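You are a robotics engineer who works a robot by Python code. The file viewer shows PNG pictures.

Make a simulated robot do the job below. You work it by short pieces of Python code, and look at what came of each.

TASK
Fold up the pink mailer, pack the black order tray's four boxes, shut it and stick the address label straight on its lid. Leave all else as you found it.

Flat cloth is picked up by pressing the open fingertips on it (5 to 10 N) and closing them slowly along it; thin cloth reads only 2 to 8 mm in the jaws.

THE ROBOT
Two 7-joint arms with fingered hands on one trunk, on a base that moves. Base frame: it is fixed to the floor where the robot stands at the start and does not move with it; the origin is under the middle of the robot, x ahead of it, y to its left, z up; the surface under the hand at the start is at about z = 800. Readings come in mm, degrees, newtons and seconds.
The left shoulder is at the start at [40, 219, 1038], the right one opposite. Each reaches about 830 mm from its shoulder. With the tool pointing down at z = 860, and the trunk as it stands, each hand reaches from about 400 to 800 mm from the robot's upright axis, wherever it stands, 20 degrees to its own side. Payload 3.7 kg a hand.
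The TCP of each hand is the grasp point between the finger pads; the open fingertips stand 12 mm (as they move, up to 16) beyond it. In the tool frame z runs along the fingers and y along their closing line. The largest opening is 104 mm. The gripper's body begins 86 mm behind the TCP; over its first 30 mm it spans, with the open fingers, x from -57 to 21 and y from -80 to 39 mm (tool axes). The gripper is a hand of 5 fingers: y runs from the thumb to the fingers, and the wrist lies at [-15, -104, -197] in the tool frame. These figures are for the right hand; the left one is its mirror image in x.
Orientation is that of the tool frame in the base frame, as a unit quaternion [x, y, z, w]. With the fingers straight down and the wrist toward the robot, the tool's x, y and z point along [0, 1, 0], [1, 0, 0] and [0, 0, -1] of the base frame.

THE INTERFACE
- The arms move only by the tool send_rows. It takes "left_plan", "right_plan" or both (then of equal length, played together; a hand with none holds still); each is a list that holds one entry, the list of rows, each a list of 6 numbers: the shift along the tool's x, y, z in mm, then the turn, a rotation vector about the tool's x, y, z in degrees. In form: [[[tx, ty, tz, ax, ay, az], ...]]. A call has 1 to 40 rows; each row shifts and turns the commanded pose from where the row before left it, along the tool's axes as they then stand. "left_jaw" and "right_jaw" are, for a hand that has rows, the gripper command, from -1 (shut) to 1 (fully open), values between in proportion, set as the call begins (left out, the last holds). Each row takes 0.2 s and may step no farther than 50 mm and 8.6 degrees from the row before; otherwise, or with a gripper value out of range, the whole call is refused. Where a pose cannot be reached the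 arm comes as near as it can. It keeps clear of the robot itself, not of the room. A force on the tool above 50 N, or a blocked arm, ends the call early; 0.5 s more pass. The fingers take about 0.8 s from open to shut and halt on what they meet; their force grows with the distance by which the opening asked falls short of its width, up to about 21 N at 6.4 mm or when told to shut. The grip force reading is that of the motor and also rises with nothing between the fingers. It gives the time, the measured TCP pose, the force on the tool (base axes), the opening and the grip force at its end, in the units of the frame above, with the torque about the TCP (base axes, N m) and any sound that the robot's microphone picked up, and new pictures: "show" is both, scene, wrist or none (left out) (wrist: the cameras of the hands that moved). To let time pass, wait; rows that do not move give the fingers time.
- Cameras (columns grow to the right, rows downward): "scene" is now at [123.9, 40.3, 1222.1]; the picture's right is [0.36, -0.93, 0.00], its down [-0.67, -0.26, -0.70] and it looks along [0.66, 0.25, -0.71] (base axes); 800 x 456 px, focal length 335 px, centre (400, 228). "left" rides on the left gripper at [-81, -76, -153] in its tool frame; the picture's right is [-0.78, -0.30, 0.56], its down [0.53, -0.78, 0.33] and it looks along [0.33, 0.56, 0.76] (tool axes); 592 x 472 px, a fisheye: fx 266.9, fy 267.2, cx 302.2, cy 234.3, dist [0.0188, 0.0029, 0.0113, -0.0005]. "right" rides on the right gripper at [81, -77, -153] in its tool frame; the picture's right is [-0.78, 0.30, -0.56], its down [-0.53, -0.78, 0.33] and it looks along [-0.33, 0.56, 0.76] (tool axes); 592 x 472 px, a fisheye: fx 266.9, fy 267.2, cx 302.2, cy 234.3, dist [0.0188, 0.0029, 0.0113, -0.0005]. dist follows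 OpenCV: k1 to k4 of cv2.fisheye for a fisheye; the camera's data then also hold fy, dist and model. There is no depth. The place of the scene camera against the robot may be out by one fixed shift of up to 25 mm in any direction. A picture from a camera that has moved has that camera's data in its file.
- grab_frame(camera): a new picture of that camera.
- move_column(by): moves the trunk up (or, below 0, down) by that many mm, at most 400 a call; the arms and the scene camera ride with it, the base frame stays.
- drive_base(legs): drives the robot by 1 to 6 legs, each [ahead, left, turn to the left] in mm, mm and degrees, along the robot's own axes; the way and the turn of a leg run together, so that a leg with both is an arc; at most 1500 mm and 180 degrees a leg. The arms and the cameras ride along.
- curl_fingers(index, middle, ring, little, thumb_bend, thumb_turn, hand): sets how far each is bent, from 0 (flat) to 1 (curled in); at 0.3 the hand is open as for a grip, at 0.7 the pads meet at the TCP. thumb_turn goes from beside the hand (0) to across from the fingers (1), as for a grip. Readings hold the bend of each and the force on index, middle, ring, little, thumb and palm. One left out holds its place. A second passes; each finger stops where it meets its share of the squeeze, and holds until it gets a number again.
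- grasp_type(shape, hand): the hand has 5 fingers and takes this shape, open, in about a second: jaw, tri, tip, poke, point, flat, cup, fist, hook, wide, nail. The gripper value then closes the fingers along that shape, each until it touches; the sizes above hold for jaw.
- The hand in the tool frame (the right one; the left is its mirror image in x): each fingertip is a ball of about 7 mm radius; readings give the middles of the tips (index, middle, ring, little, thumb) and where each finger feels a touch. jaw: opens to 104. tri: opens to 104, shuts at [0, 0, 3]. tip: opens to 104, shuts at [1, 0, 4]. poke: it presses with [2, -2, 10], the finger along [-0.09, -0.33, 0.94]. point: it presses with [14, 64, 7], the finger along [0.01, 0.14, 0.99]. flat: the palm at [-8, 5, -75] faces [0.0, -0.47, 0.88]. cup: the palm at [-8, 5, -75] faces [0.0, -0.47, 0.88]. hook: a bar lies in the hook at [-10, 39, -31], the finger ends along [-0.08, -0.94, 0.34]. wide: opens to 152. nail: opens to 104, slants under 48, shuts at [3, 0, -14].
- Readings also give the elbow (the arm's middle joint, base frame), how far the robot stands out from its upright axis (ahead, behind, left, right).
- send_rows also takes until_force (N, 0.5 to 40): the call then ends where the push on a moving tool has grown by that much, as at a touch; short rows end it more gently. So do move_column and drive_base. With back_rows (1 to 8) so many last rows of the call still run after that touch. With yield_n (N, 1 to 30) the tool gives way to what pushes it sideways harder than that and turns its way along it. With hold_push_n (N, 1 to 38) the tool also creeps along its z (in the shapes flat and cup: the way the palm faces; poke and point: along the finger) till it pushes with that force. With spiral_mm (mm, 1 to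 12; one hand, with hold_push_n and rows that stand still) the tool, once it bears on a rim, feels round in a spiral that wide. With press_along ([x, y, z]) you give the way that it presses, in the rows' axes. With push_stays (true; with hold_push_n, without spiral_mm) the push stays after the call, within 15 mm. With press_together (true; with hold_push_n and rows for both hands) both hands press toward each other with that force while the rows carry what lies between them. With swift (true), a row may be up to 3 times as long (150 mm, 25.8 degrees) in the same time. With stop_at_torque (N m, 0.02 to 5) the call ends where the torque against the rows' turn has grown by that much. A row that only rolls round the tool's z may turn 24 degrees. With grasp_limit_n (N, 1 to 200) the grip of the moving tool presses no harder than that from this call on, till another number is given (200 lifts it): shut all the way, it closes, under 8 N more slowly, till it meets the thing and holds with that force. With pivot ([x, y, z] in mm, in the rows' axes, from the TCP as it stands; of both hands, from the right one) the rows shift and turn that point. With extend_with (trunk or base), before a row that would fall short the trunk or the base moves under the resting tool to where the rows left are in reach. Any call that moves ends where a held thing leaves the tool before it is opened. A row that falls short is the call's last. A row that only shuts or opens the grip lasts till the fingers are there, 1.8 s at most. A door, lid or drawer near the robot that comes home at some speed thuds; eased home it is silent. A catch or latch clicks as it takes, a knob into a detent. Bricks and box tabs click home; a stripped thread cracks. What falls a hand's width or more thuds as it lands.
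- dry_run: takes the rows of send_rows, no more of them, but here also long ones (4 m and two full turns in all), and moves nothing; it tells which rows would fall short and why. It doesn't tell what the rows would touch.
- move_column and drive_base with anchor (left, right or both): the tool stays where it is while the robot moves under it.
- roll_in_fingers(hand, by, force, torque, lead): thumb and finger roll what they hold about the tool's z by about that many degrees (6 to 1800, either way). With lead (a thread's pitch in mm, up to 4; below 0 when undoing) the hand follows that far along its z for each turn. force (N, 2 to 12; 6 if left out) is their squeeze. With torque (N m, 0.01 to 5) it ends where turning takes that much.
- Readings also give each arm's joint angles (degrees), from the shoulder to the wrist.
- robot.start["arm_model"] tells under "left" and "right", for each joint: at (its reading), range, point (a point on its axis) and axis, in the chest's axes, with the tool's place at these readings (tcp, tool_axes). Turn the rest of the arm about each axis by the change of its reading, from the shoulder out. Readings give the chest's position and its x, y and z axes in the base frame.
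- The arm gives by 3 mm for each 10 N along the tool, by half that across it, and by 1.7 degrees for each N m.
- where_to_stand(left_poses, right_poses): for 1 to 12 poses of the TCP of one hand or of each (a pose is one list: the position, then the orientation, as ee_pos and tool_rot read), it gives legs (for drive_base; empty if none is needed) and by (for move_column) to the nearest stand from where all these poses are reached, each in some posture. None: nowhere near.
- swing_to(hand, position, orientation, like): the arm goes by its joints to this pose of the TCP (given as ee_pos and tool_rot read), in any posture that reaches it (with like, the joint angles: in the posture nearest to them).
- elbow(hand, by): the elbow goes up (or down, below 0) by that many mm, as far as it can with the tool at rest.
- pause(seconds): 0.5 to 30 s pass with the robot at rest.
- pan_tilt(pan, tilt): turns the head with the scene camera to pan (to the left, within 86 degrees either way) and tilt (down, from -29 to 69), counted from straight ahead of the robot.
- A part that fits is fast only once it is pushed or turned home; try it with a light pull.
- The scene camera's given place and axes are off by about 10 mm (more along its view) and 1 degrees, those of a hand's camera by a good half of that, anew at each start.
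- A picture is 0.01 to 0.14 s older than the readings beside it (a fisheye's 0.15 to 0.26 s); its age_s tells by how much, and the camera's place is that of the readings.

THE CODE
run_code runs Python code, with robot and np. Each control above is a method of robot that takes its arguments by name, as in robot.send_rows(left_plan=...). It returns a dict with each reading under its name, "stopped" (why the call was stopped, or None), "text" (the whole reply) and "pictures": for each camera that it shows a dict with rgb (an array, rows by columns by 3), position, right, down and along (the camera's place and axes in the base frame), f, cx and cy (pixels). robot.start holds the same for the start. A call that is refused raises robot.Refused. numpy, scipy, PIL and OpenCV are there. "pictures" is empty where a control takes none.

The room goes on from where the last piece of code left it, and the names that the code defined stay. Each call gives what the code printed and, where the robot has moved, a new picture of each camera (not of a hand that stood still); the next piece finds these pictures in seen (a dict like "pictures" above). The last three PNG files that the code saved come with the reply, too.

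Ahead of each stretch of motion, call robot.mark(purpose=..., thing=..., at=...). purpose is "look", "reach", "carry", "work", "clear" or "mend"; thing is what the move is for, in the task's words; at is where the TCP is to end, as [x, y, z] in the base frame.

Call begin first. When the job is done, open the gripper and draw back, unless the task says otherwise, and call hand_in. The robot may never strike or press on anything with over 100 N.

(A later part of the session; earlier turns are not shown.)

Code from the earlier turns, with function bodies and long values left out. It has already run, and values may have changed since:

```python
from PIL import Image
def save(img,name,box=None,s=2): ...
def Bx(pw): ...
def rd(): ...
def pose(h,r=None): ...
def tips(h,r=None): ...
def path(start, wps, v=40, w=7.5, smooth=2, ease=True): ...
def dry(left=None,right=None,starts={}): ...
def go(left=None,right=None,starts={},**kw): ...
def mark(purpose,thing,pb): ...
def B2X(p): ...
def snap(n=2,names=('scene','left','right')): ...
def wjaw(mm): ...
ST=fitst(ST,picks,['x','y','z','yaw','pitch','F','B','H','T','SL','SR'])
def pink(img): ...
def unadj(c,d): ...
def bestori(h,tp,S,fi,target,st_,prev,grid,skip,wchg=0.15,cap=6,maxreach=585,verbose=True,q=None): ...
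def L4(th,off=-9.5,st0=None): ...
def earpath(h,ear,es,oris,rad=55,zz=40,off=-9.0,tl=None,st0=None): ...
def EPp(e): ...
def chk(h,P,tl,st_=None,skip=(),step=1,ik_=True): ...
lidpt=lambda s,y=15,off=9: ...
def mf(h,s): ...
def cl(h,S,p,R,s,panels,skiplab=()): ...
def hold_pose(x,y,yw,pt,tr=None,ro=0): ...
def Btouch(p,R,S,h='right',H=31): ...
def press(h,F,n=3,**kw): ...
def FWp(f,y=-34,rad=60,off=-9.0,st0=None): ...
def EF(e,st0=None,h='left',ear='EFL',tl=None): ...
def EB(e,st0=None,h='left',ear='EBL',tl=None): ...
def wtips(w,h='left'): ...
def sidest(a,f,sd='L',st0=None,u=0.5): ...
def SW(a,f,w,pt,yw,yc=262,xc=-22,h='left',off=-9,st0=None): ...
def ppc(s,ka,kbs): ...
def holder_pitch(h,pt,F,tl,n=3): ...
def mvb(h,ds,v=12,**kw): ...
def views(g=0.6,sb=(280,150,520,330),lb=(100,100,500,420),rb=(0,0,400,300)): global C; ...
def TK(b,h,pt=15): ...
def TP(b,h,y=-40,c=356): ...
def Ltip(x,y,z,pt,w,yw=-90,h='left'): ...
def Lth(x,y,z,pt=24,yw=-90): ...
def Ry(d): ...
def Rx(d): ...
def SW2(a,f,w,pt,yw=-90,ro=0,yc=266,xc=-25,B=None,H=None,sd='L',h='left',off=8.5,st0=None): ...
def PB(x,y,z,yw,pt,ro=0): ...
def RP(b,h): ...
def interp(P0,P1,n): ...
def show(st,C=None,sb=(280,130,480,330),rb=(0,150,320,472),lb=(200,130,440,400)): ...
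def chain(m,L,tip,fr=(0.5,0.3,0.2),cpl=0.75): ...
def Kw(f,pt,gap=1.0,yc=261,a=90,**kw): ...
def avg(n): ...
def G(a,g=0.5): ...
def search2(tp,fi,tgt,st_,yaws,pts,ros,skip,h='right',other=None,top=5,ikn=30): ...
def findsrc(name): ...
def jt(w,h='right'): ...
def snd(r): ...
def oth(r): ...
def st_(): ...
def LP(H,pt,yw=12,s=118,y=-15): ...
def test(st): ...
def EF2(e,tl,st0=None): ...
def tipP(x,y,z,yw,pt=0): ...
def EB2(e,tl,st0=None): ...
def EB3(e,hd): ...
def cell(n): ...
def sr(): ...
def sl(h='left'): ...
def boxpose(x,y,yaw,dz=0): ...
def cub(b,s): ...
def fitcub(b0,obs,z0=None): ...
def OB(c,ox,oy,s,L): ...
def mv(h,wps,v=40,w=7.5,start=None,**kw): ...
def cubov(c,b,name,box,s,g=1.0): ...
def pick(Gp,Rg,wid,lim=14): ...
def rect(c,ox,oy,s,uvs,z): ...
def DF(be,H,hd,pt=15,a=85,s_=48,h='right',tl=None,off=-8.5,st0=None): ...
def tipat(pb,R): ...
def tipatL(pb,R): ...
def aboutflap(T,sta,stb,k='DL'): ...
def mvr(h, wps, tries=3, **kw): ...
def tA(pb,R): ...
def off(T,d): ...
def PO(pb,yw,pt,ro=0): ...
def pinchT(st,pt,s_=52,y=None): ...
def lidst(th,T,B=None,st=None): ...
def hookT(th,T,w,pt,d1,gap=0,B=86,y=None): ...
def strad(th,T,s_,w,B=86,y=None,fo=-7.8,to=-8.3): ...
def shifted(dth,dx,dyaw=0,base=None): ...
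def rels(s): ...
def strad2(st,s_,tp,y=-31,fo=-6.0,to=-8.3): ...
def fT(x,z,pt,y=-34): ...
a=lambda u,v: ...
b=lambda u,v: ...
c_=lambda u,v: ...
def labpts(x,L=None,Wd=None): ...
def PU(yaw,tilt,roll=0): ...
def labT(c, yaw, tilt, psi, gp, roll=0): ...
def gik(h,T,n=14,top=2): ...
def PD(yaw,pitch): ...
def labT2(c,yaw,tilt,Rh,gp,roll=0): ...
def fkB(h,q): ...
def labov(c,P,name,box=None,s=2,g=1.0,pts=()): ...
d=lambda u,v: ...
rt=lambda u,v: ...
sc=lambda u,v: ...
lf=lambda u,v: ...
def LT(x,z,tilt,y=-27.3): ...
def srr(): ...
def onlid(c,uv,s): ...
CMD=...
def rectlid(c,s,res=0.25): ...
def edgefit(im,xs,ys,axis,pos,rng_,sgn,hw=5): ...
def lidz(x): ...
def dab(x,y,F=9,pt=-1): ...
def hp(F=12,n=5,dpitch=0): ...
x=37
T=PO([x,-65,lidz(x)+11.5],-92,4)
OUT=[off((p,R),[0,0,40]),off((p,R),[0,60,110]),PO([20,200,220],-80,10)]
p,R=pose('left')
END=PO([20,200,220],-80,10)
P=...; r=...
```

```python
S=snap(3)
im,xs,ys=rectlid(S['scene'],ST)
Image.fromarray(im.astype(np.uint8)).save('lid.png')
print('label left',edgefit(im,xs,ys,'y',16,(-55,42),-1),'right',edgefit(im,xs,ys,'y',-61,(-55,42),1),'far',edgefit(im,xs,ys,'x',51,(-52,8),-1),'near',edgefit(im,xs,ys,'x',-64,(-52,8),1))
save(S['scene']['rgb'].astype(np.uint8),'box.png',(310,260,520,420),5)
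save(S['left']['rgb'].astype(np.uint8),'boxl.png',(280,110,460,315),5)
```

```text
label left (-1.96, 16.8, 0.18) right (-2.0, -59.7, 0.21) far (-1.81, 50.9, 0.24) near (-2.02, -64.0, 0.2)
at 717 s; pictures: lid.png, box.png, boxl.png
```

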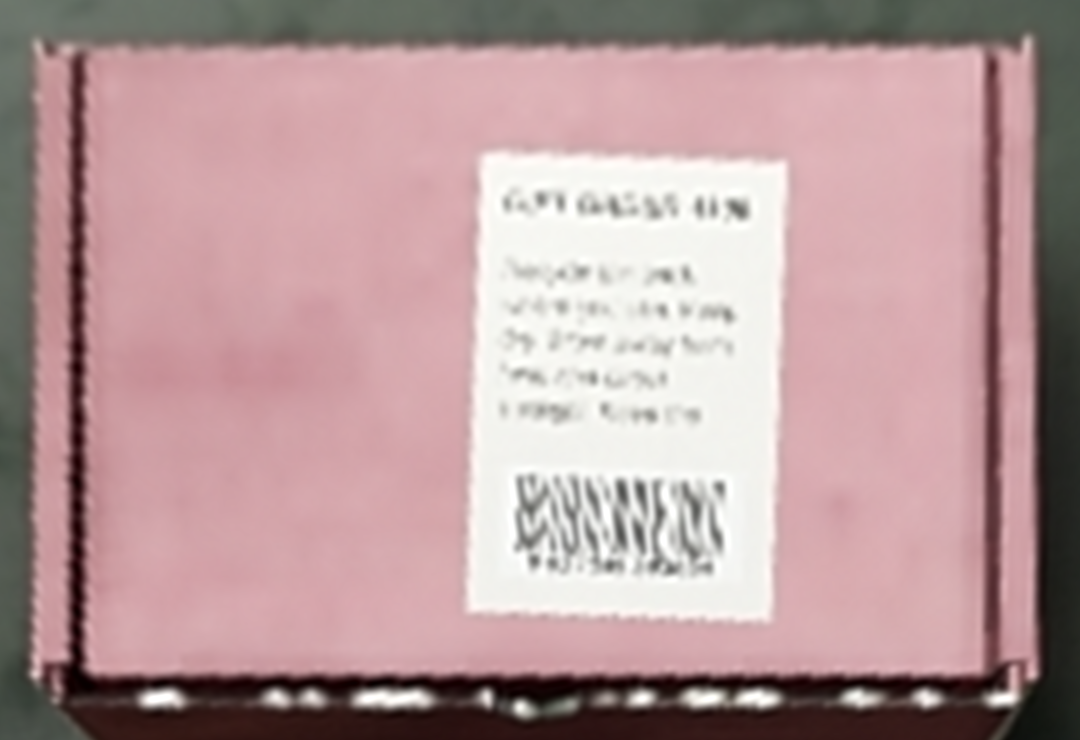

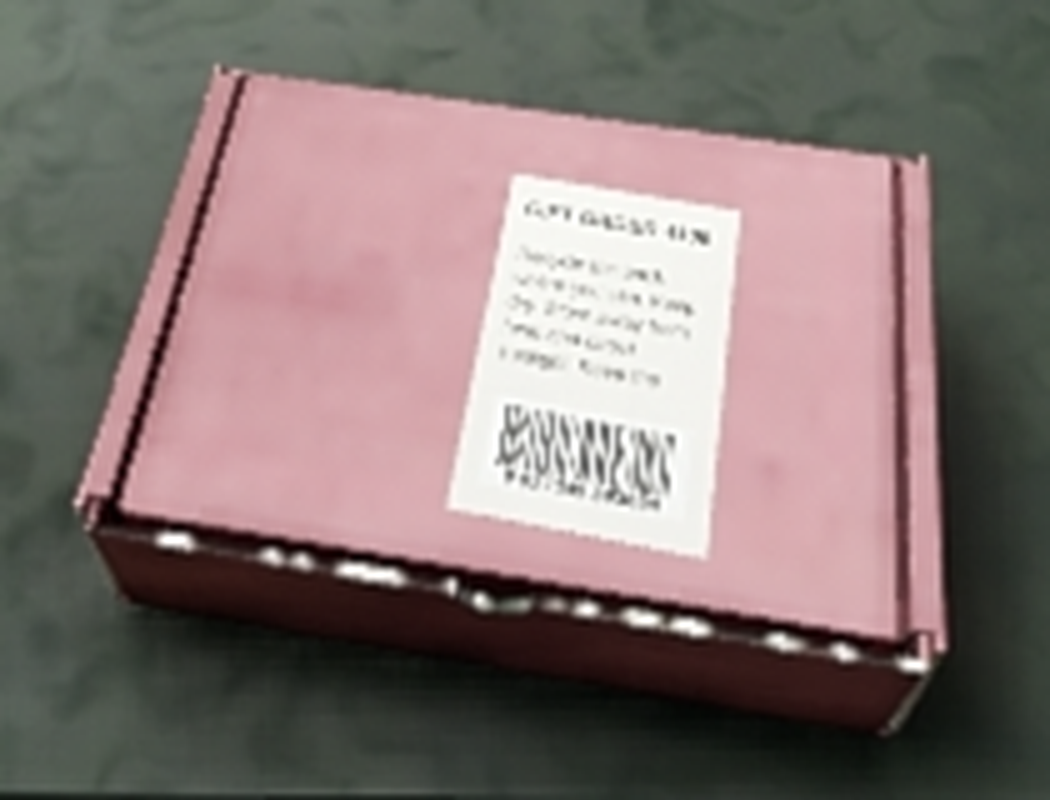

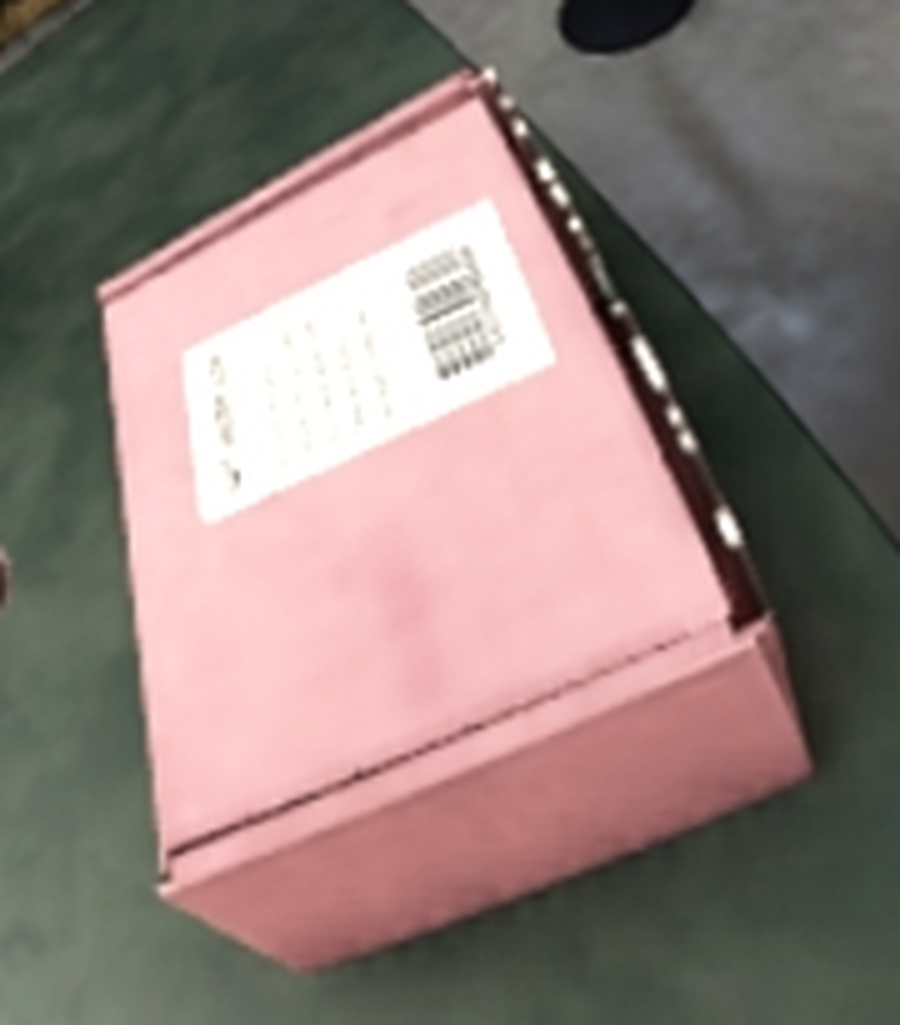

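```python
save(S['scene']['rgb'].astype(np.uint8),'sheet.png',(350,48,522,178),6)
im=Image.fromarray(S['right']['rgb'].astype(np.uint8)).crop((120,295,330,472)).rotate(200,expand=True,resample=Image.BICUBIC); im=im.resize((im.width*4,im.height*4),Image.LANCZOS); im.save('sheet2.png')
st=robot.start['pictures']['scene']['rgb']; Image.fromarray(np.vstack([st,S['scene']['rgb'].astype(np.uint8)])).save('cmp.png')
```

```text
at 717 s; pictures: sheet.png, sheet2.png, cmp.png
```

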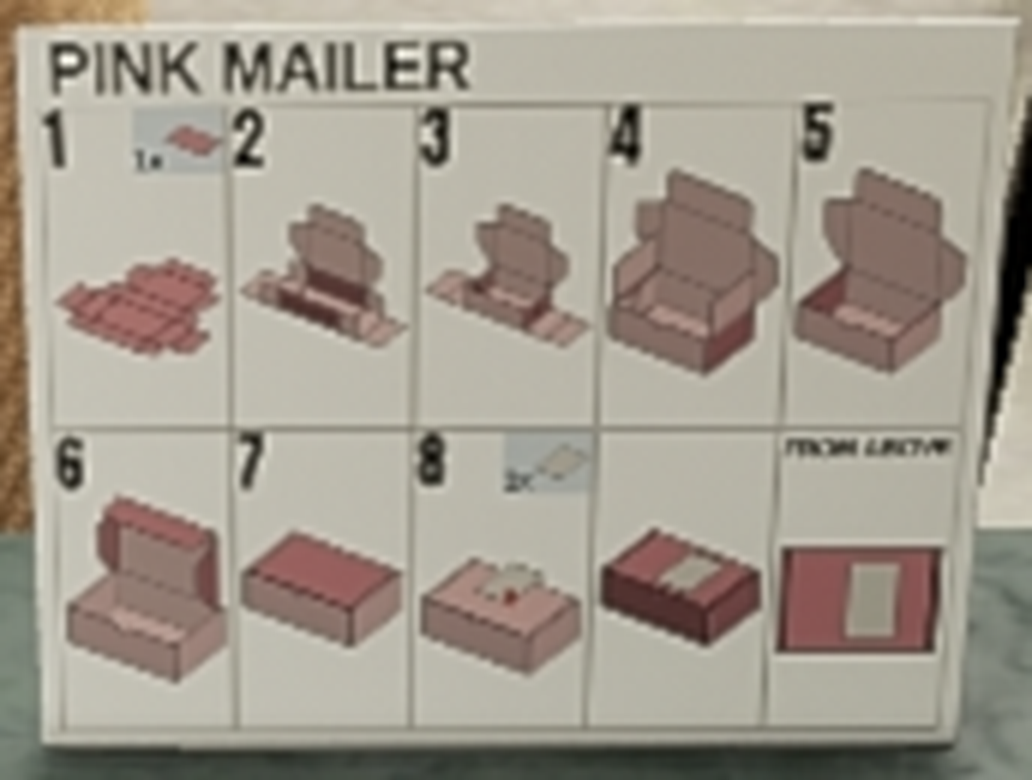

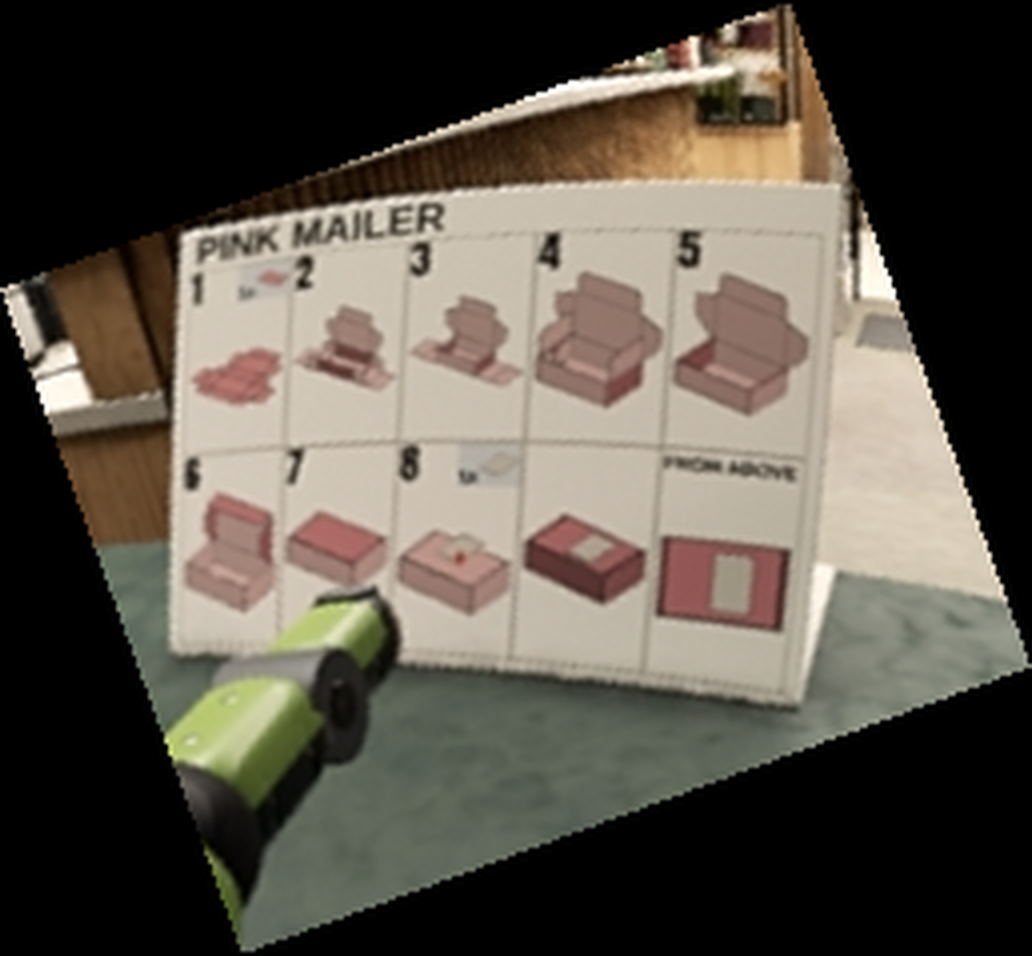

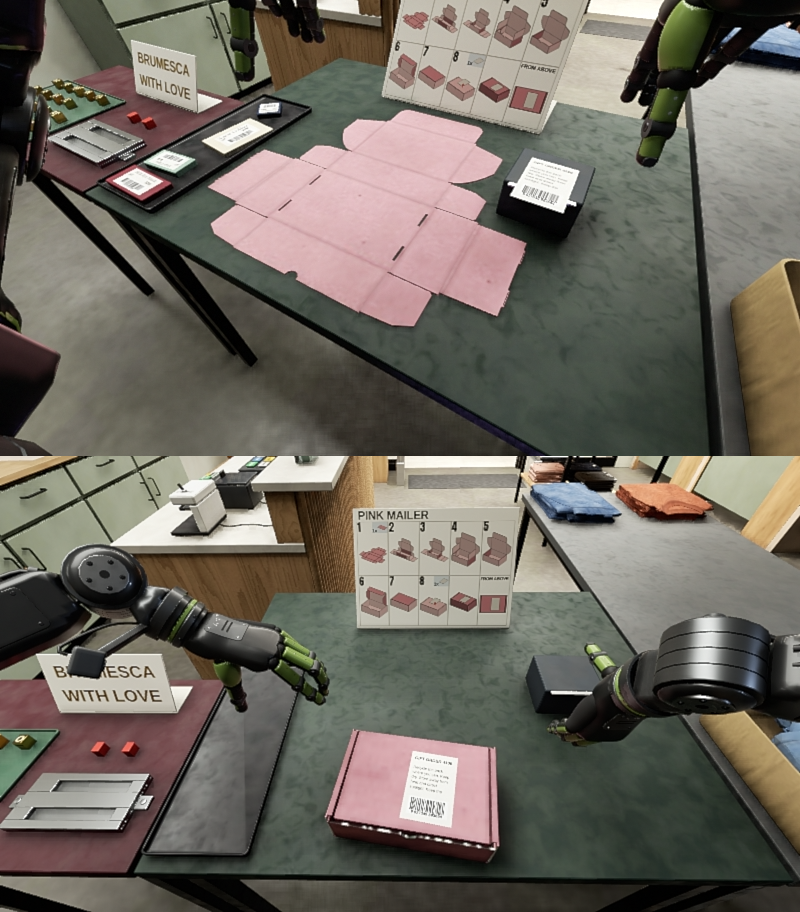

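Request:
hand_in()

```text
Handed in.
```

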